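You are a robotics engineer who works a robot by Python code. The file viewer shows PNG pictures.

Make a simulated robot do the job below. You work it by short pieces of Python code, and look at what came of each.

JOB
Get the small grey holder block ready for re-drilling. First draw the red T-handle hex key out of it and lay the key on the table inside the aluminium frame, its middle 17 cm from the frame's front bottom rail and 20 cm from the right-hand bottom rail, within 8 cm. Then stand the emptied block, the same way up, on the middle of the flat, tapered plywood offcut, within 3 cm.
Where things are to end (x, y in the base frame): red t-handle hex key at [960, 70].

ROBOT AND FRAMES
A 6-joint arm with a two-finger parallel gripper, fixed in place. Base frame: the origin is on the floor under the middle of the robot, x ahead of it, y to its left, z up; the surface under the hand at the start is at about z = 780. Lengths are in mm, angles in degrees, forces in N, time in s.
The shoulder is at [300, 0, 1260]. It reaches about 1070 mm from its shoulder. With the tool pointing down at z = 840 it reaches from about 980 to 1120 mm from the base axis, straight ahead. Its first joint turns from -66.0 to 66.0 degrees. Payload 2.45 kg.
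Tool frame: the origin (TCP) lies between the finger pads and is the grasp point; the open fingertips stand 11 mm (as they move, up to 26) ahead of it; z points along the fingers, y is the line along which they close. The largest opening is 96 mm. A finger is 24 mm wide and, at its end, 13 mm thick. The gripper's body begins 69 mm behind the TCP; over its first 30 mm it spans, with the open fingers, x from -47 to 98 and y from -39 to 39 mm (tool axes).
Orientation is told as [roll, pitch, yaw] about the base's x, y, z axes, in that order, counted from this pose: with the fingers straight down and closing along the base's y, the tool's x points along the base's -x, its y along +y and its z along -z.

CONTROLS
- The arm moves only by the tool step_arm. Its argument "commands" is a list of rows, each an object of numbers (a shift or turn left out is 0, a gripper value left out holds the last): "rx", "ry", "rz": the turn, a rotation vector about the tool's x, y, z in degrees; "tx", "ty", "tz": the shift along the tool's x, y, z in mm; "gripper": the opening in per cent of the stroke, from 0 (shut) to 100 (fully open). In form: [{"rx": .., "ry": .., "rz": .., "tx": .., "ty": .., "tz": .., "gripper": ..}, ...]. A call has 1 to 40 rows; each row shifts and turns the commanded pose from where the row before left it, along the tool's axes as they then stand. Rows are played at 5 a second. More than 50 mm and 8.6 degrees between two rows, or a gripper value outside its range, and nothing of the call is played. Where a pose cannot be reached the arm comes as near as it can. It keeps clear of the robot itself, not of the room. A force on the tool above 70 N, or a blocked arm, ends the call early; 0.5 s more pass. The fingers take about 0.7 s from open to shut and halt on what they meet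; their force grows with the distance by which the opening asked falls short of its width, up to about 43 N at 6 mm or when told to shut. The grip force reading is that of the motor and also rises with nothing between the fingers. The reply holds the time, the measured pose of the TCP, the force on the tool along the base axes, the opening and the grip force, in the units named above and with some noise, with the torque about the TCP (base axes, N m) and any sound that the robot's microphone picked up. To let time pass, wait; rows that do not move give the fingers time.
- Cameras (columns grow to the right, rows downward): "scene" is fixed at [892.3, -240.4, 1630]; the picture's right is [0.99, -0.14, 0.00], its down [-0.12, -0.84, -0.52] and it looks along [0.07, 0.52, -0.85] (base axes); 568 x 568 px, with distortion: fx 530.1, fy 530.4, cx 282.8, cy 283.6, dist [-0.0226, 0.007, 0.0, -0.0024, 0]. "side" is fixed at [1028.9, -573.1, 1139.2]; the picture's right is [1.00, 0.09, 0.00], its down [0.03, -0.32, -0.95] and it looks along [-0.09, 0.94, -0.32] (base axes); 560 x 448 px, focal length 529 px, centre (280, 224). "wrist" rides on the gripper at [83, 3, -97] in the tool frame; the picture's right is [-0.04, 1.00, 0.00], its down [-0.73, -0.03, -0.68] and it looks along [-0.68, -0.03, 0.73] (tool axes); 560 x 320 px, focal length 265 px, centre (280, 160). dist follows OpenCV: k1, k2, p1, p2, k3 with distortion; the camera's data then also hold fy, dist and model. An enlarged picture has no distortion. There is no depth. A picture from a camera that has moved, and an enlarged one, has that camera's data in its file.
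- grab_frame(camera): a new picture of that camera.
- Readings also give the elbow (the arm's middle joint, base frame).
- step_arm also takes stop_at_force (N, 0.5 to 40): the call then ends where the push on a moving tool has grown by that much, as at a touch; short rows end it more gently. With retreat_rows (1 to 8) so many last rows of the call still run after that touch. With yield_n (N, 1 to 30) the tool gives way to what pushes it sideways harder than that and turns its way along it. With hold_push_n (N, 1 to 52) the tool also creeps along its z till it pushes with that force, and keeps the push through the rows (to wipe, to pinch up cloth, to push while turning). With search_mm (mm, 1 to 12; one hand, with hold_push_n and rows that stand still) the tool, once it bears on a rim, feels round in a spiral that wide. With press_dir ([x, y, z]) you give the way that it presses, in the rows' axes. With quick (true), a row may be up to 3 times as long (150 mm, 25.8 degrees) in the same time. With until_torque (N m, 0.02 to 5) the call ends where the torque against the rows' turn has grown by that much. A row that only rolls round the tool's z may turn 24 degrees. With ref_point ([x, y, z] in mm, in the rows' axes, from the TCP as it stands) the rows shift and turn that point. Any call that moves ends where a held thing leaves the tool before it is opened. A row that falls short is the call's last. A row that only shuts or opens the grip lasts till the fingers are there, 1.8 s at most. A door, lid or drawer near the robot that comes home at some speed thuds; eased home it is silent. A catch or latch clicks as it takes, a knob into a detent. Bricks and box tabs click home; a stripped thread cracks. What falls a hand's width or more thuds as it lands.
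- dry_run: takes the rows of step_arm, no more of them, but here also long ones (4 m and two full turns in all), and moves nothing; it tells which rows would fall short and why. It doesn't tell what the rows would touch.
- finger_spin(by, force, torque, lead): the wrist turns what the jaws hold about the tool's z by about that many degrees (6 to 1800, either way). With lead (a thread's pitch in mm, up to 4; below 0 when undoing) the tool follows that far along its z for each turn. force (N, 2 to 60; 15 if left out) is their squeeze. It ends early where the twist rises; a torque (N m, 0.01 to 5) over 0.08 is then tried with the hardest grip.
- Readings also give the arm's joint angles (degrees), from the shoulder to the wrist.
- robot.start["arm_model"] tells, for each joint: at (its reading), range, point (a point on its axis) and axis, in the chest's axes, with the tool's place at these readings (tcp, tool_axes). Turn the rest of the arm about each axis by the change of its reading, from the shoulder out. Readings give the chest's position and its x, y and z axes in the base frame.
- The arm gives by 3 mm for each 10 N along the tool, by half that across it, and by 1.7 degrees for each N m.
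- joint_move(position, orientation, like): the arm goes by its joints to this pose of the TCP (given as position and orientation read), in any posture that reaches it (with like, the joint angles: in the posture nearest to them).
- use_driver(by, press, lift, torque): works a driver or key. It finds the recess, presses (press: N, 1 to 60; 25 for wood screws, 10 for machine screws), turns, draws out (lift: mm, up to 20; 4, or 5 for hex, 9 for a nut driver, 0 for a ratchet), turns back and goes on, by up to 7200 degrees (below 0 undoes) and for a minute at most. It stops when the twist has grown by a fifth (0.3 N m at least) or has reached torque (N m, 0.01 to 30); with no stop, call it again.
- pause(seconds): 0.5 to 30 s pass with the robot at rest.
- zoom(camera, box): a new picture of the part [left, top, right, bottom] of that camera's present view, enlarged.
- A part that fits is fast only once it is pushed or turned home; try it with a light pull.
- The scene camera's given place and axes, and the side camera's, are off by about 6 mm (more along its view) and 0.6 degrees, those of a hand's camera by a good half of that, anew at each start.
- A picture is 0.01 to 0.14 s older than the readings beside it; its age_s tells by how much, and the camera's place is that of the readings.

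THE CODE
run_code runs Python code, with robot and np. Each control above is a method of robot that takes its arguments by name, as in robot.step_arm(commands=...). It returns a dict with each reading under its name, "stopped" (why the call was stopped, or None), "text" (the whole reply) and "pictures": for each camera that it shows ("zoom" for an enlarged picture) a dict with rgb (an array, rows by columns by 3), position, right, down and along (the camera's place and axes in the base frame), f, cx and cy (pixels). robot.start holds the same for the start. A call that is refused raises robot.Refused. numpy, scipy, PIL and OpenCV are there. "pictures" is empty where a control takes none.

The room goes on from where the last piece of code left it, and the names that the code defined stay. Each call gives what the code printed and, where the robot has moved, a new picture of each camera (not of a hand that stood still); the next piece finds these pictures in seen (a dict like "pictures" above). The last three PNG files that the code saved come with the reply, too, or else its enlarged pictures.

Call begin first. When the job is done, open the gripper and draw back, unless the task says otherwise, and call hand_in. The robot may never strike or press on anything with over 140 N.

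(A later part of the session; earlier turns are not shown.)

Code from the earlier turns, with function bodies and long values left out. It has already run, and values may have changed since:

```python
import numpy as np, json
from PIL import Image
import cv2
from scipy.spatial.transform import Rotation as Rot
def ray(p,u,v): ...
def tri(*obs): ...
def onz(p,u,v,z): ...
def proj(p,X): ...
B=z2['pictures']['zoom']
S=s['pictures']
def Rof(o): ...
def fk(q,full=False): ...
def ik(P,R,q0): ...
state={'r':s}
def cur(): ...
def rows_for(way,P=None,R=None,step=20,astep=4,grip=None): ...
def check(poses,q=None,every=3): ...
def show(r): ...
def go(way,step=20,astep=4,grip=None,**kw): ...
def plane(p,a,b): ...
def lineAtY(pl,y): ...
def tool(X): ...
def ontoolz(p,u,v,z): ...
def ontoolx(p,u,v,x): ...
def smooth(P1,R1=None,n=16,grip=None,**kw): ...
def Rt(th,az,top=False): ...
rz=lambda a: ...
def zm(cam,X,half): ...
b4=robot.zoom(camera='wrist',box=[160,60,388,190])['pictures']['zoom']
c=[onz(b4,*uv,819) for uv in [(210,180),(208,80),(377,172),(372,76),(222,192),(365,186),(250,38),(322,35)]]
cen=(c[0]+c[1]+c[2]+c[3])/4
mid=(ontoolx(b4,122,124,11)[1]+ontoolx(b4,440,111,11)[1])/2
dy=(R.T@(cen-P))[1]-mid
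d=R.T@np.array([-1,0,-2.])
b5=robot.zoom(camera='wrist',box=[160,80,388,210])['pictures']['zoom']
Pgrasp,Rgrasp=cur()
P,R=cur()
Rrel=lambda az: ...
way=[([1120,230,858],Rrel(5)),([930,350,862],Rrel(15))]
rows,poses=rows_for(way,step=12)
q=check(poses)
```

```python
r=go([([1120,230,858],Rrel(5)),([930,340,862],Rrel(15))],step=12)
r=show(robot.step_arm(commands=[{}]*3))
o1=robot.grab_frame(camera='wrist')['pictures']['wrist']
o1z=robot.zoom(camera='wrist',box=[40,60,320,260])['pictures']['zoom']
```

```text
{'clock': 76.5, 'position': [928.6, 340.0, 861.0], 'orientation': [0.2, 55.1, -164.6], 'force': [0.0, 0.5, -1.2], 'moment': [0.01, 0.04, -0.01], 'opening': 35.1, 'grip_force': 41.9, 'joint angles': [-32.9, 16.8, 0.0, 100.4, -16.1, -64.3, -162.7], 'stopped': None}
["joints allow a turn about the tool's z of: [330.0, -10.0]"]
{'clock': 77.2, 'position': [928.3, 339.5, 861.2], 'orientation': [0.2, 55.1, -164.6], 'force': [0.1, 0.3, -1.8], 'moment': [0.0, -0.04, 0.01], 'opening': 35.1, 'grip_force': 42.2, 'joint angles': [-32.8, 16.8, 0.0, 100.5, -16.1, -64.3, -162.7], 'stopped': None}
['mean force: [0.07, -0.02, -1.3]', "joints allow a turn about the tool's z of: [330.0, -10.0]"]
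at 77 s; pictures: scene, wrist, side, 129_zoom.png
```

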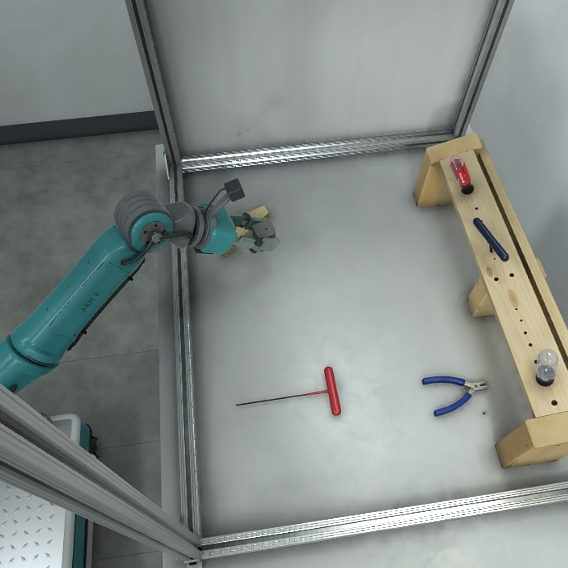

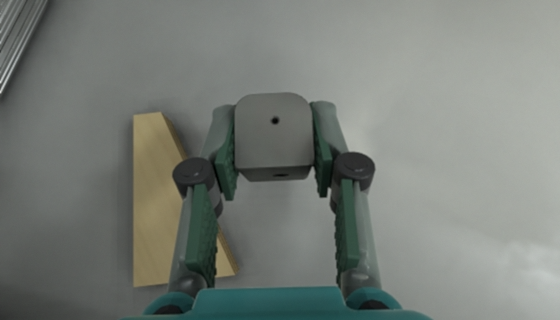

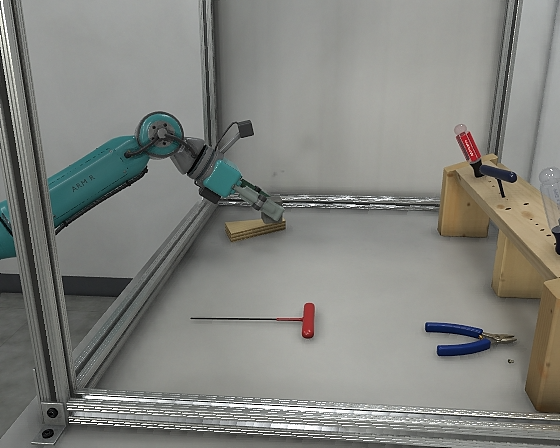

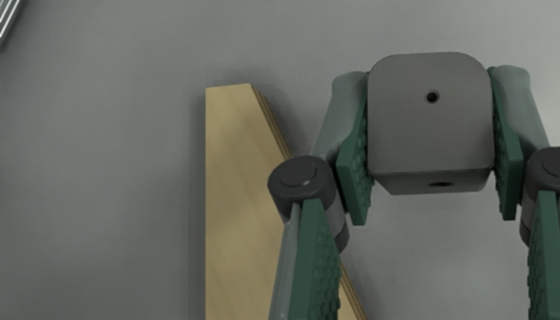

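```python
P,R=cur()
cs=[(134,114),(160,112),(234,275),(134,287)]
for zt in (797,799,801):
    cn=np.array([onz(o1,*uv,zt) for uv in cs]);print(zt,cn[:,:2].tolist(),np.linalg.norm(cn[0]-cn[3]),np.linalg.norm(cn[2]-cn[3]))
cn=np.array([onz(o1,*uv,798.5) for uv in cs])
M=cv2.moments(cn[:,:2].astype(np.float32));ac=np.array([M['m10'],M['m01']])/M['m00'];mc=cn[:,:2].mean(0);print('area centroid',ac,'corner mean',mc)
ax=(cn[0]+cn[1]-cn[2]-cn[3])[:2];print('axis',np.degrees(np.arctan2(ax[1],ax[0])))
# block centre in the tool frame, by the same camera
top=[onz(b5,*uv,819) for uv in [(184,140),(377,132),(272,33),(283,214)]]
bc=np.mean(top,0);print(np.array(top),bc)
boff=Rgrasp.T@(np.array([bc[0],bc[1],780.])-Pgrasp);print('bottom centre in tool',boff)
tgt=np.r_[(ac+mc)/2,798.5];Rp=Rrel(23);Pp=tgt-Rp@boff;print(tgt,Pp,ik(Pp,Rp,state['r']['joint angles']),ik(Pp+[0,0,30],Rp,state['r']['joint angles']))
```

```text
797 [[945.9, 461.5], [952.0, 442.3], [853.8, 354.9], [830.1, 417.9]] 123.7360093101438 67.31040038508162
799 [[945.4, 460.1], [951.5, 441.1], [854.3, 354.6], [830.9, 416.9]] 122.37847032873063 66.54960555856054
801 [[944.9, 458.7], [950.9, 439.9], [854.8, 354.4], [831.6, 416.0]] 121.07923025853769 65.82400777831748
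area centroid [885.9 412.6] corner mean [895.5 418.4]
axis 31.512496961174435
[[1222.1  218.3  819. ]
 [1224.7  182.3  819. ]
 [1244.2  202.7  819. ]
 [1208.6  199.1  819. ]] [1224.9  200.6  819. ]
bottom centre in tool [-21.7  -1.7  25. ]
[890.7 415.5 798.5] [884.  410.6 830.6] (array([ -39.1,   15.3,    0. ,   97.6,  -15. ,  -59.7, -162.9]), np.float64(4.710117441677379e-13)) (array([ -39.1,   16.5,    0. ,  100.4,  -14.4,  -63.6, -164.1]), np.float64(4.0802138119606655e-13))
at 77 s; pictures: none, as the robot has not moved
```

```python
r=go([(Pp+[0,0,30],Rp),(Pp+[0,0,12],Rp)],step=8,astep=2,stop_at_force=5)
r=show(robot.step_arm(commands=[{}]*3))
o2=robot.grab_frame(camera='wrist')['pictures']['wrist']
a1=zm('side',[892,405,820],42);a2=zm('scene',[892,405,815],48)
P,R=cur()
im=cv2.resize(o2['rgb'],None,fx=2,fy=2,interpolation=cv2.INTER_CUBIC)
for X in list(cn)+[tgt]: cv2.circle(im,tuple((proj(o2,X)*2).astype(int).tolist()),4,(255,0,0),-1)
Image.fromarray(im).save('o2.png');Image.fromarray(a1['rgb']).save('a1.png');Image.fromarray(a2['rgb']).save('a2.png')
print(P+R@boff)
```

```text
{'clock': 81.7, 'position': [884.6, 410.2, 842.2], 'orientation': [-0.2, 55.1, -156.9], 'force': [-0.4, -0.5, -1.3], 'moment': [0.04, 0.0, 0.0], 'opening': 35.1, 'grip_force': 42.4, 'joint angles': [-39.1, 15.7, 0.0, 99.1, -14.8, -61.5, -163.6], 'stopped': None}
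["joints allow a turn about the tool's z of: [330.0, 0.0]"]
{'clock': 82.5, 'position': [885.0, 411.7, 844.0], 'orientation': [-0.2, 55.1, -156.9], 'force': [-1.1, 0.6, -1.4], 'moment': [0.01, 0.01, -0.01], 'opening': 35.1, 'grip_force': 42.1, 'joint angles': [-39.2, 15.8, 0.0, 99.0, -14.8, -61.5, -163.5], 'stopped': None}
['mean force: [0.21, -0.09, -1.22]', "joints allow a turn about the tool's z of: [330.0, 0.0]"]
[891.8 416.5 811.9]
at 83 s; pictures: scene, wrist, side, o2.png, a1.png, a2.png
```

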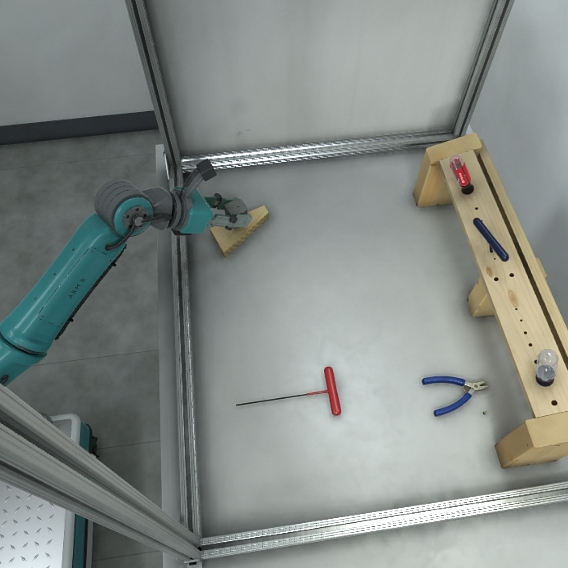

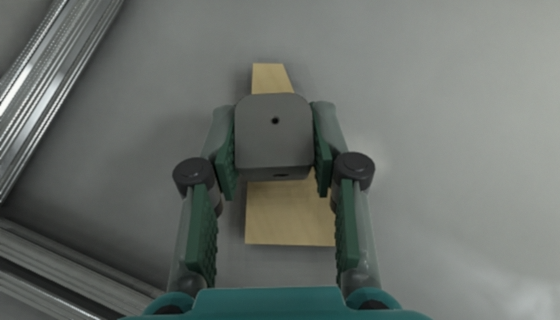

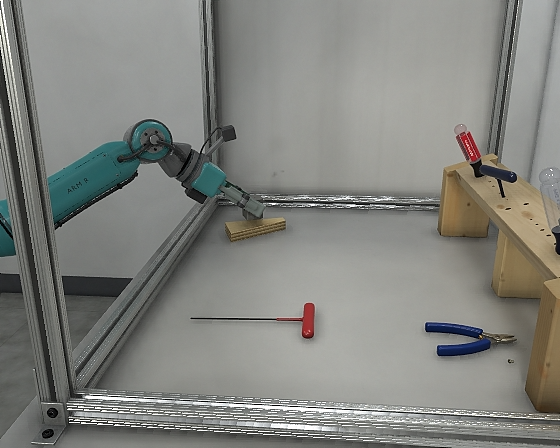

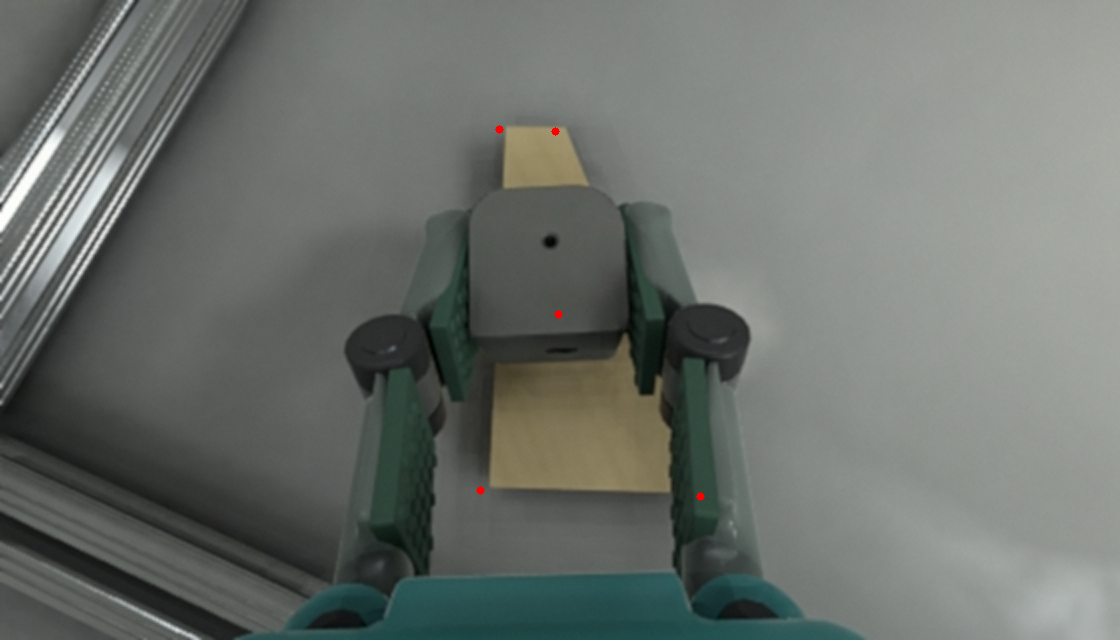

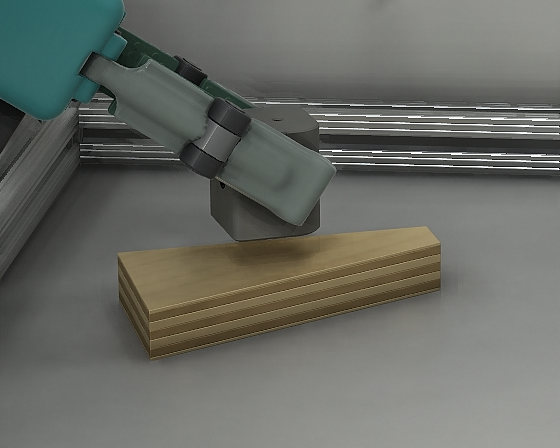

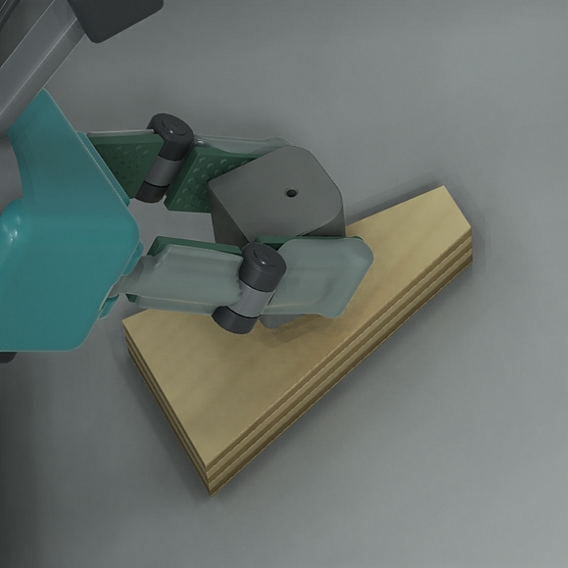

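```python
new=np.array([onz(o2,*uv,798.5) for uv in [(253,63.5),(283,63.5),(245,243.5)]]);dd=(new-cn[[0,1,3]]).mean(0);print(new,dd)
tgt2=tgt+dd;sh=tgt2-(P+R@boff);sh[2]=-4;print(tgt2,sh)
def rel(d,n=1):
    t=cur()[1].T@np.array(d,float)/n;return [dict(tx=float(t[0]),ty=float(t[1]),tz=float(t[2]))]*n
r=show(robot.step_arm(commands=rel(sh,3)+[{}]*2,stop_at_force=4))
r=show(robot.step_arm(commands=rel([0,0,-15],15),stop_at_force=2.5))
r=show(robot.pause(seconds=1))
a1=zm('side',[892,405,815],38);a2=zm('scene',[892,405,815],48)
```

```text
[[947.1 458.5 798.5]
 [954.6 438.6 798.5]
 [832.8 414.8 798.5]] [ 2.2 -2.4  0. ]
[892.9 413.1 798.5] [ 1.2 -3.4 -4. ]
{'clock': 83.7, 'position': [884.5, 407.7, 839.5], 'orientation': [-0.2, 55.1, -156.9], 'force': [0.2, -0.7, -1.8], 'moment': [0.01, 0.0, 0.0], 'opening': 35.1, 'grip_force': 42.5, 'joint angles': [-38.8, 15.5, 0.0, 98.9, -14.5, -60.9, -163.8], 'stopped': None}
['mean force: [0.42, 0.27, -0.84]', "joints allow a turn about the tool's z of: [330.0, 0.0]"]
{'clock': 86.5, 'position': [885.0, 408.5, 830.6], 'orientation': [-0.2, 55.1, -156.9], 'force': [0.1, 0.5, -1.0], 'moment': [0.0, 0.03, 0.02], 'opening': 35.1, 'grip_force': 42.0, 'joint angles': [-38.8, 15.1, 0.0, 98.2, -14.7, -59.9, -163.5], 'stopped': "stopped in row 11: the force on the tool changed by as much as was asked; the commanded pose now lies on the row's line, as far along as the tool got"}
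["joints allow a turn about the tool's z of: [330.0, -10.0]", "stopped in row 11: the force on the tool changed by as much as was asked; the commanded pose now lies on the row's line, as far along as the tool got"]
{'clock': 87.5, 'position': [885.1, 408.6, 830.6], 'orientation': [-0.2, 55.1, -156.9], 'force': [1.1, 1.3, -1.5], 'moment': [0.01, -0.02, -0.02], 'opening': 35.1, 'grip_force': 43.0, 'joint angles': [-38.8, 15.1, 0.0, 98.2, -14.7, -59.9, -163.5], 'stopped': None}
['mean force: [0.26, 0.17, -1.15]']
at 87 s; pictures: scene, wrist, side, 140_zoom.png, 141_zoom.png
```

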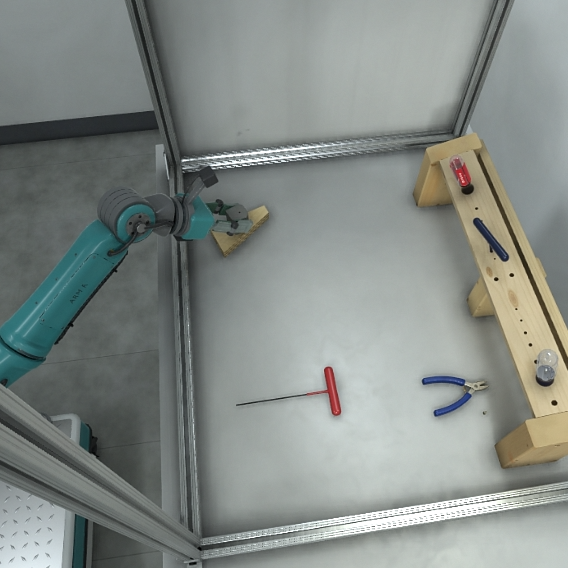

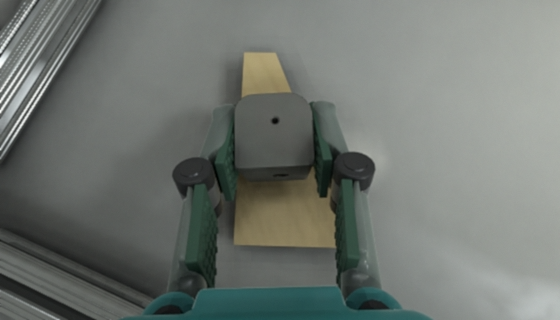

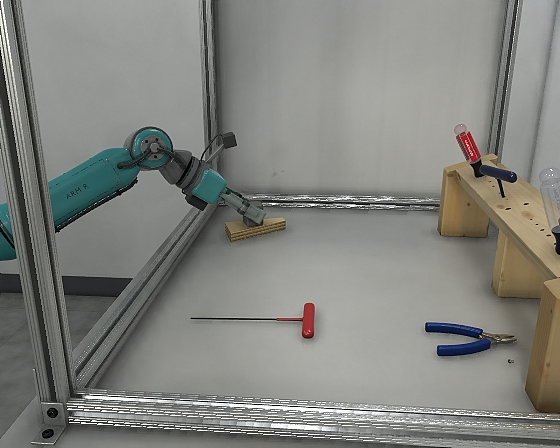

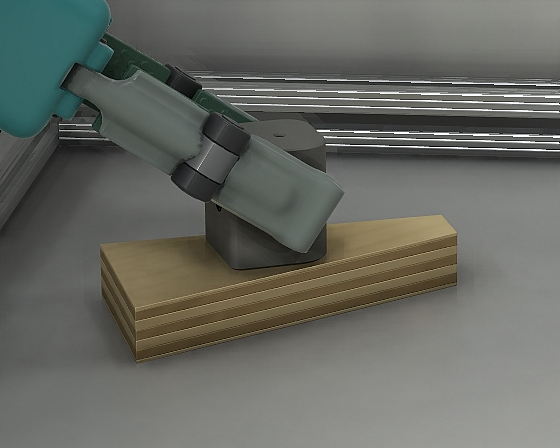

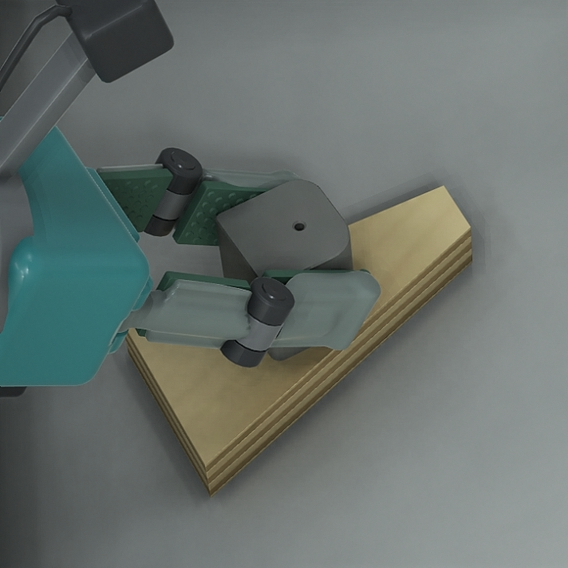

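```python
for i in range(5):
    r=robot.step_arm(commands=rel([0,0,-0.6],1)+[{}]);state['r']=r
    r=robot.pause(seconds=0.8);state['r']=r
    print(r['position'],r['mean force'])
    if r['mean force'][2]>-0.3: break
a1=zm('side',[892,405,815],38)
```

```text
[884.7, 407.5, 831.0] [0.46, -0.19, 1.18]
at 89 s; pictures: scene, wrist, side, 145_zoom.png
```

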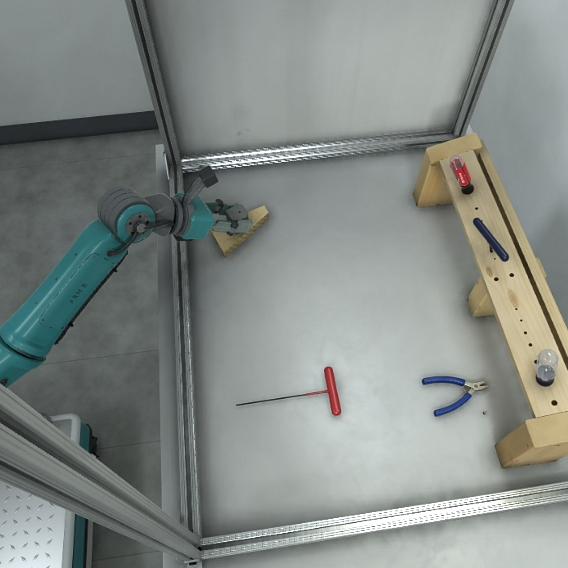

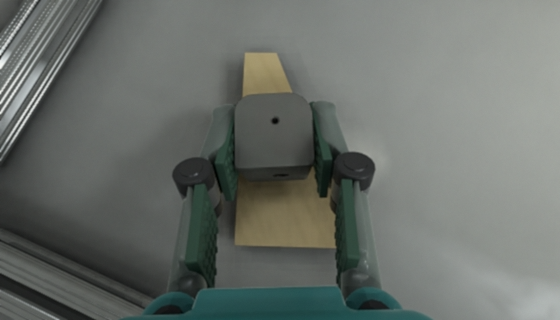

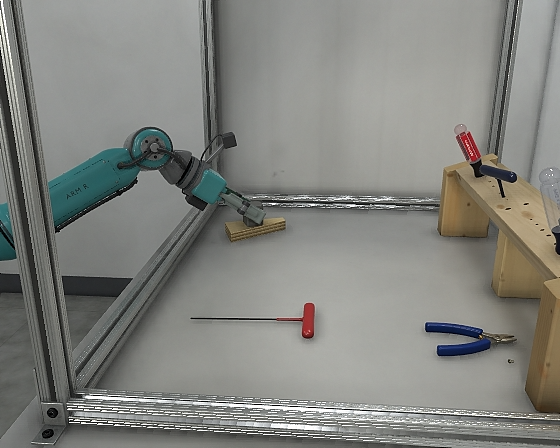

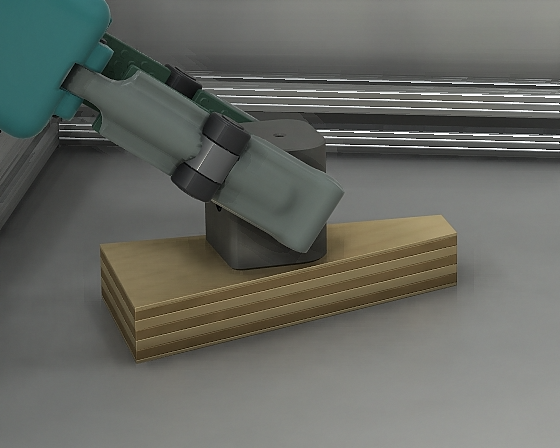

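```python
r=show(robot.step_arm(commands=[{'gripper':33},{},{'gripper':37},{},{'gripper':42},{},{'gripper':50},{'gripper':60},{'gripper':68},{},{}]))
f0=robot.grab_frame(camera='wrist')['pictures']['wrist']
P,R=cur()
if r['opening']>55:
    r=go([(P+[0,0,20],R),(P+[0,0,65],R)],step=5,stop_at_force=4)
f1=robot.zoom(camera='wrist',box=[130,60,430,260])['pictures']['zoom']
a1=zm('side',[892,405,815],38);a2=zm('scene',[892,405,815],48)
```

```text
{'clock': 91.9, 'position': [884.4, 407.9, 829.6], 'orientation': [-0.6, 55.4, -157.2], 'force': [0.9, 0.9, 0.6], 'moment': [-0.02, 0.03, -0.03], 'opening': 65.2, 'grip_force': 0.0, 'joint angles': [-38.7, 14.9, 0.0, 98.1, -14.6, -59.3, -163.3], 'stopped': None}
['mean force: [-0.14, -0.09, 0.34]', "joints allow a turn about the tool's z of: [330.0, -10.0]"]
{'clock': 94.9, 'position': [886.8, 406.4, 894.6], 'orientation': [-0.5, 55.5, -157.2], 'force': [0.4, -0.2, -0.3], 'moment': [-0.03, -0.02, 0.01], 'opening': 65.2, 'grip_force': 0.2, 'joint angles': [-38.6, 18.1, 0.0, 103.7, -13.4, -67.7, -165.8], 'stopped': None}
["joints allow a turn about the tool's z of: [330.0, 0.0]"]
at 95 s; pictures: scene, wrist, side, 150_zoom.png, 151_zoom.png, 152_zoom.png
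```

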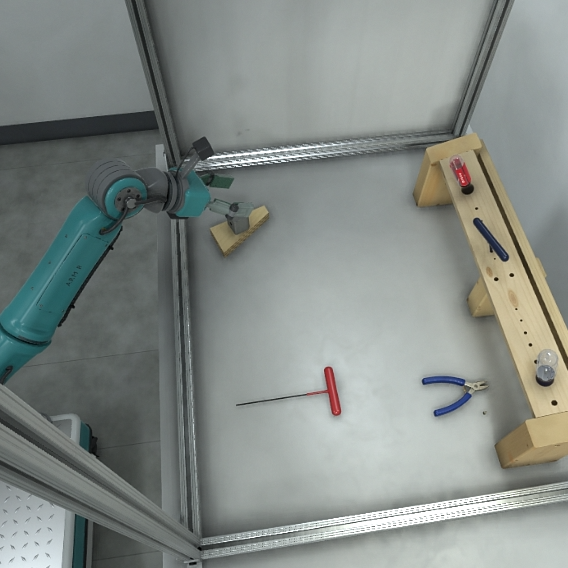

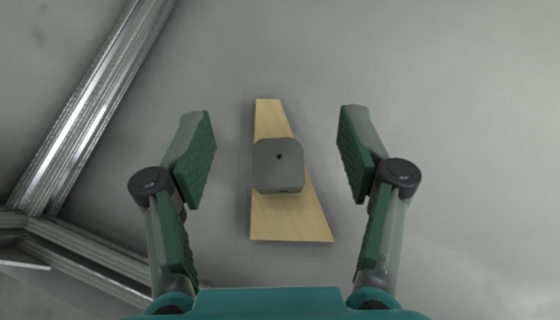

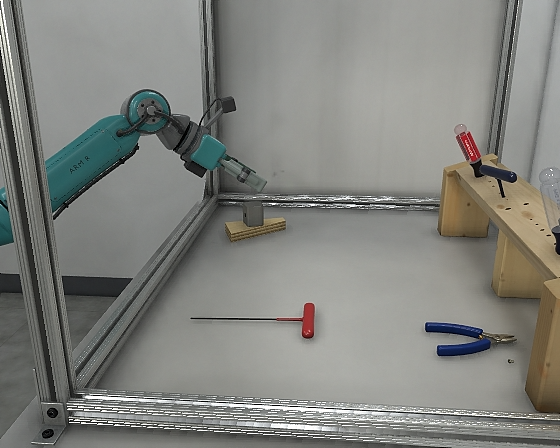

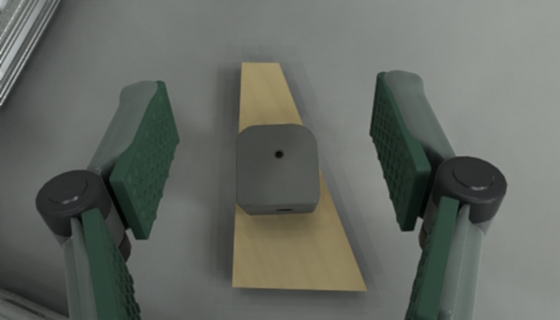

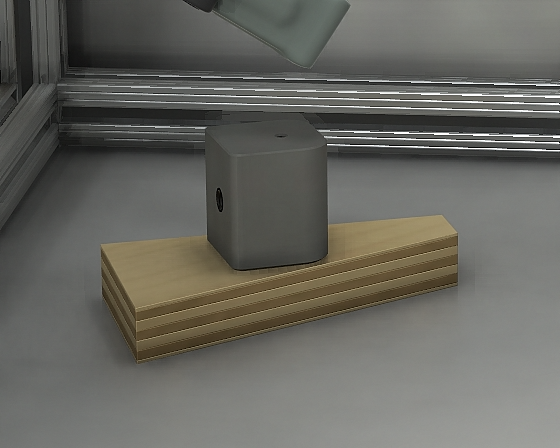

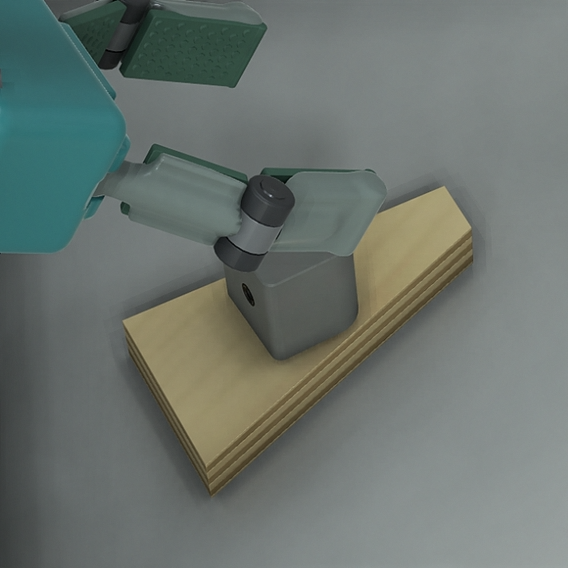

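```python
cn2=np.array([onz(f1,*uv,798.5) for uv in [(242,63),(278,63),(367,291),(233,287)]])
bc2=np.mean([onz(f1,*uv,837.5) for uv in [(236,168),(319,166),(276,125),(279,206)]],0)
M=cv2.moments(cn2[:,:2].astype(np.float32));ac2=np.array([M['m10'],M['m01']])/M['m00']
print('block',bc2,'to centroid',np.linalg.norm(bc2[:2]-ac2),'to corner mean',np.linalg.norm(bc2[:2]-cn2[:,:2].mean(0)))
P,R=cur()
way=[(P+[10,-10,40],R),([1040,240,960],Rrel(5))]
rows,poses=rows_for(way,step=15);check(poses,every=6)
r=go(way,step=15,grip=100)
r=show(robot.pause(seconds=2))
e1=robot.grab_frame(camera='scene')['pictures']['scene'];e2=robot.grab_frame(camera='side')['pictures']['side']
print('key tip',onz(e1,237,405,781),'handle',onz(e1,333,391,788))
Image.fromarray(np.hstack([S['scene']['rgb'],e1['rgb']])).save('cmp.png')
Image.fromarray(np.hstack([B['rgb'],robot.zoom(camera='side',box=[400,160,540,300])['pictures']['zoom']['rgb']])).save('cmp2.png')
Image.fromarray(zm('scene',[892,405,815],48)['rgb']).save('blk.png')
```

```text
block [891.6 413.2 837.5] to centroid 4.317051886099872 to corner mean 6.582600170145572
0 [890.1 403.1 907.9] [ -38.1   18.9    0.   104.2  -13.   -68.9 -166.5] err 0.0 el [444.5 112.4 852.5] wr [ 722.6  330.5 1033.5] z@rail 1064
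6 [935.  354.7 941.4] [ -32.8   22.4    0.   104.3  -12.2  -72.5 -167.8] err 0.0 el [475.2 111.9 864.5] wr [ 762.2  296.5 1067.3] z@rail 1073
12 [992.3 292.1 951.5] [ -26.6   25.8    0.   100.4  -13.   -72.4 -166.9] err 0.0 el [507.3 102.9 877.7] wr [ 813.8  256.2 1077.9] z@rail 1049
17 [1040.  240.  960.] [ -21.8   29.5    0.    95.7  -14.2  -71.7 -165.7] err 0.0 el [537.3  94.3 893.2] wr [ 859.1  223.  1086.8] z@rail 1033
{'clock': 99.0, 'position': [1040.4, 242.0, 959.1], 'orientation': [-0.4, 54.8, -175.1], 'force': [0.0, 0.8, 0.0], 'moment': [-0.01, 0.03, -0.02], 'opening': 96.2, 'grip_force': 0.1, 'joint angles': [-21.8, 29.7, 0.0, 95.8, -14.0, -72.3, -165.8], 'stopped': None}
["joints allow a turn about the tool's z of: [330.0, 0.0]"]
{'clock': 101.0, 'position': [1040.3, 242.1, 959.3], 'orientation': [-0.4, 54.8, -175.1], 'force': [-0.7, -0.1, 0.4], 'moment': [-0.01, -0.03, 0.0], 'opening': 96.2, 'grip_force': 0.0, 'joint angles': [-21.9, 29.7, 0.0, 95.9, -14.1, -72.3, -165.7], 'stopped': None}
['mean force: [0.18, 0.14, -0.11]']
key tip [857.1  52.  781. ] handle [1017.2   51.2  788. ]
at 101 s; pictures: scene, wrist, side, cmp.png, cmp2.png, blk.png
```

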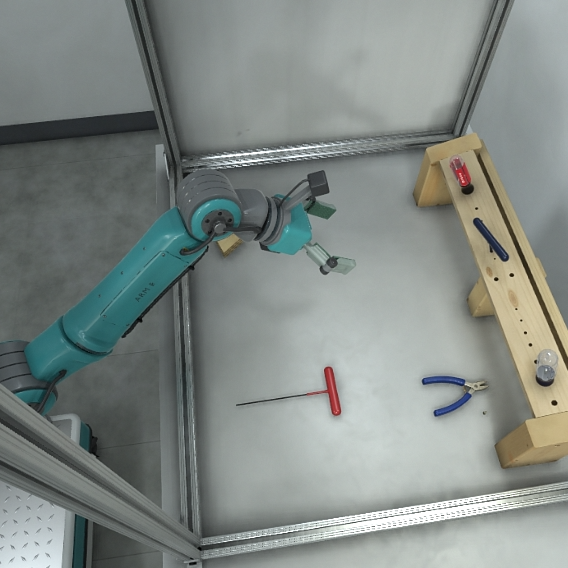

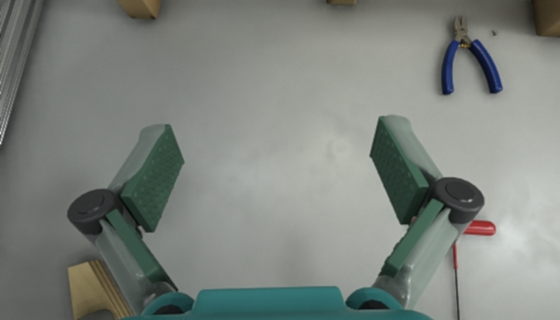

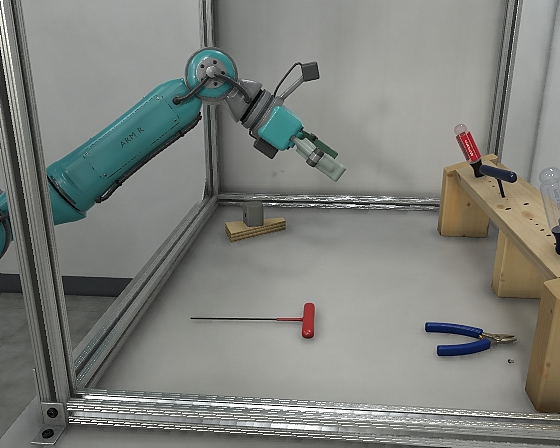

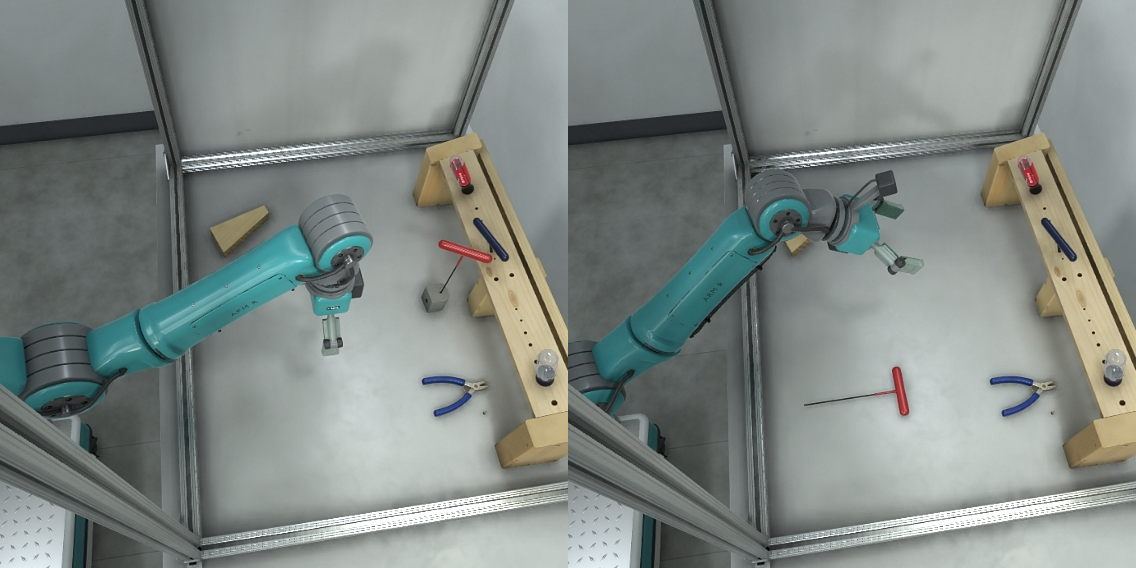

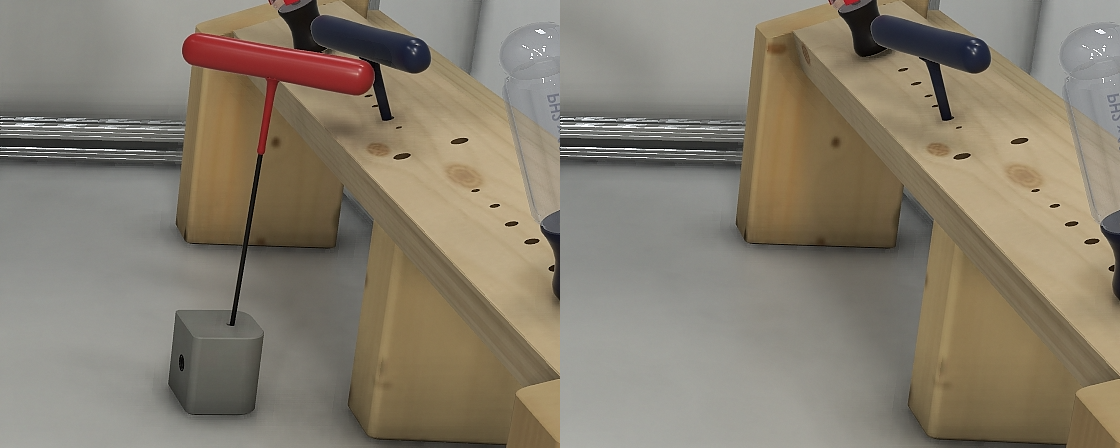

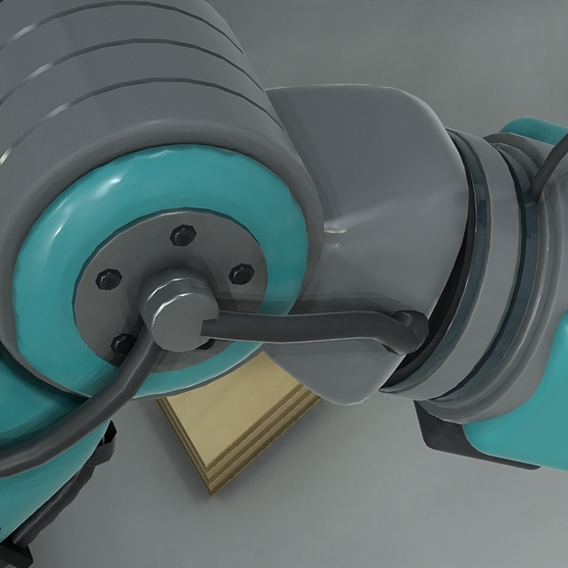

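Request:
hand_in()

```text
Handed in.
```

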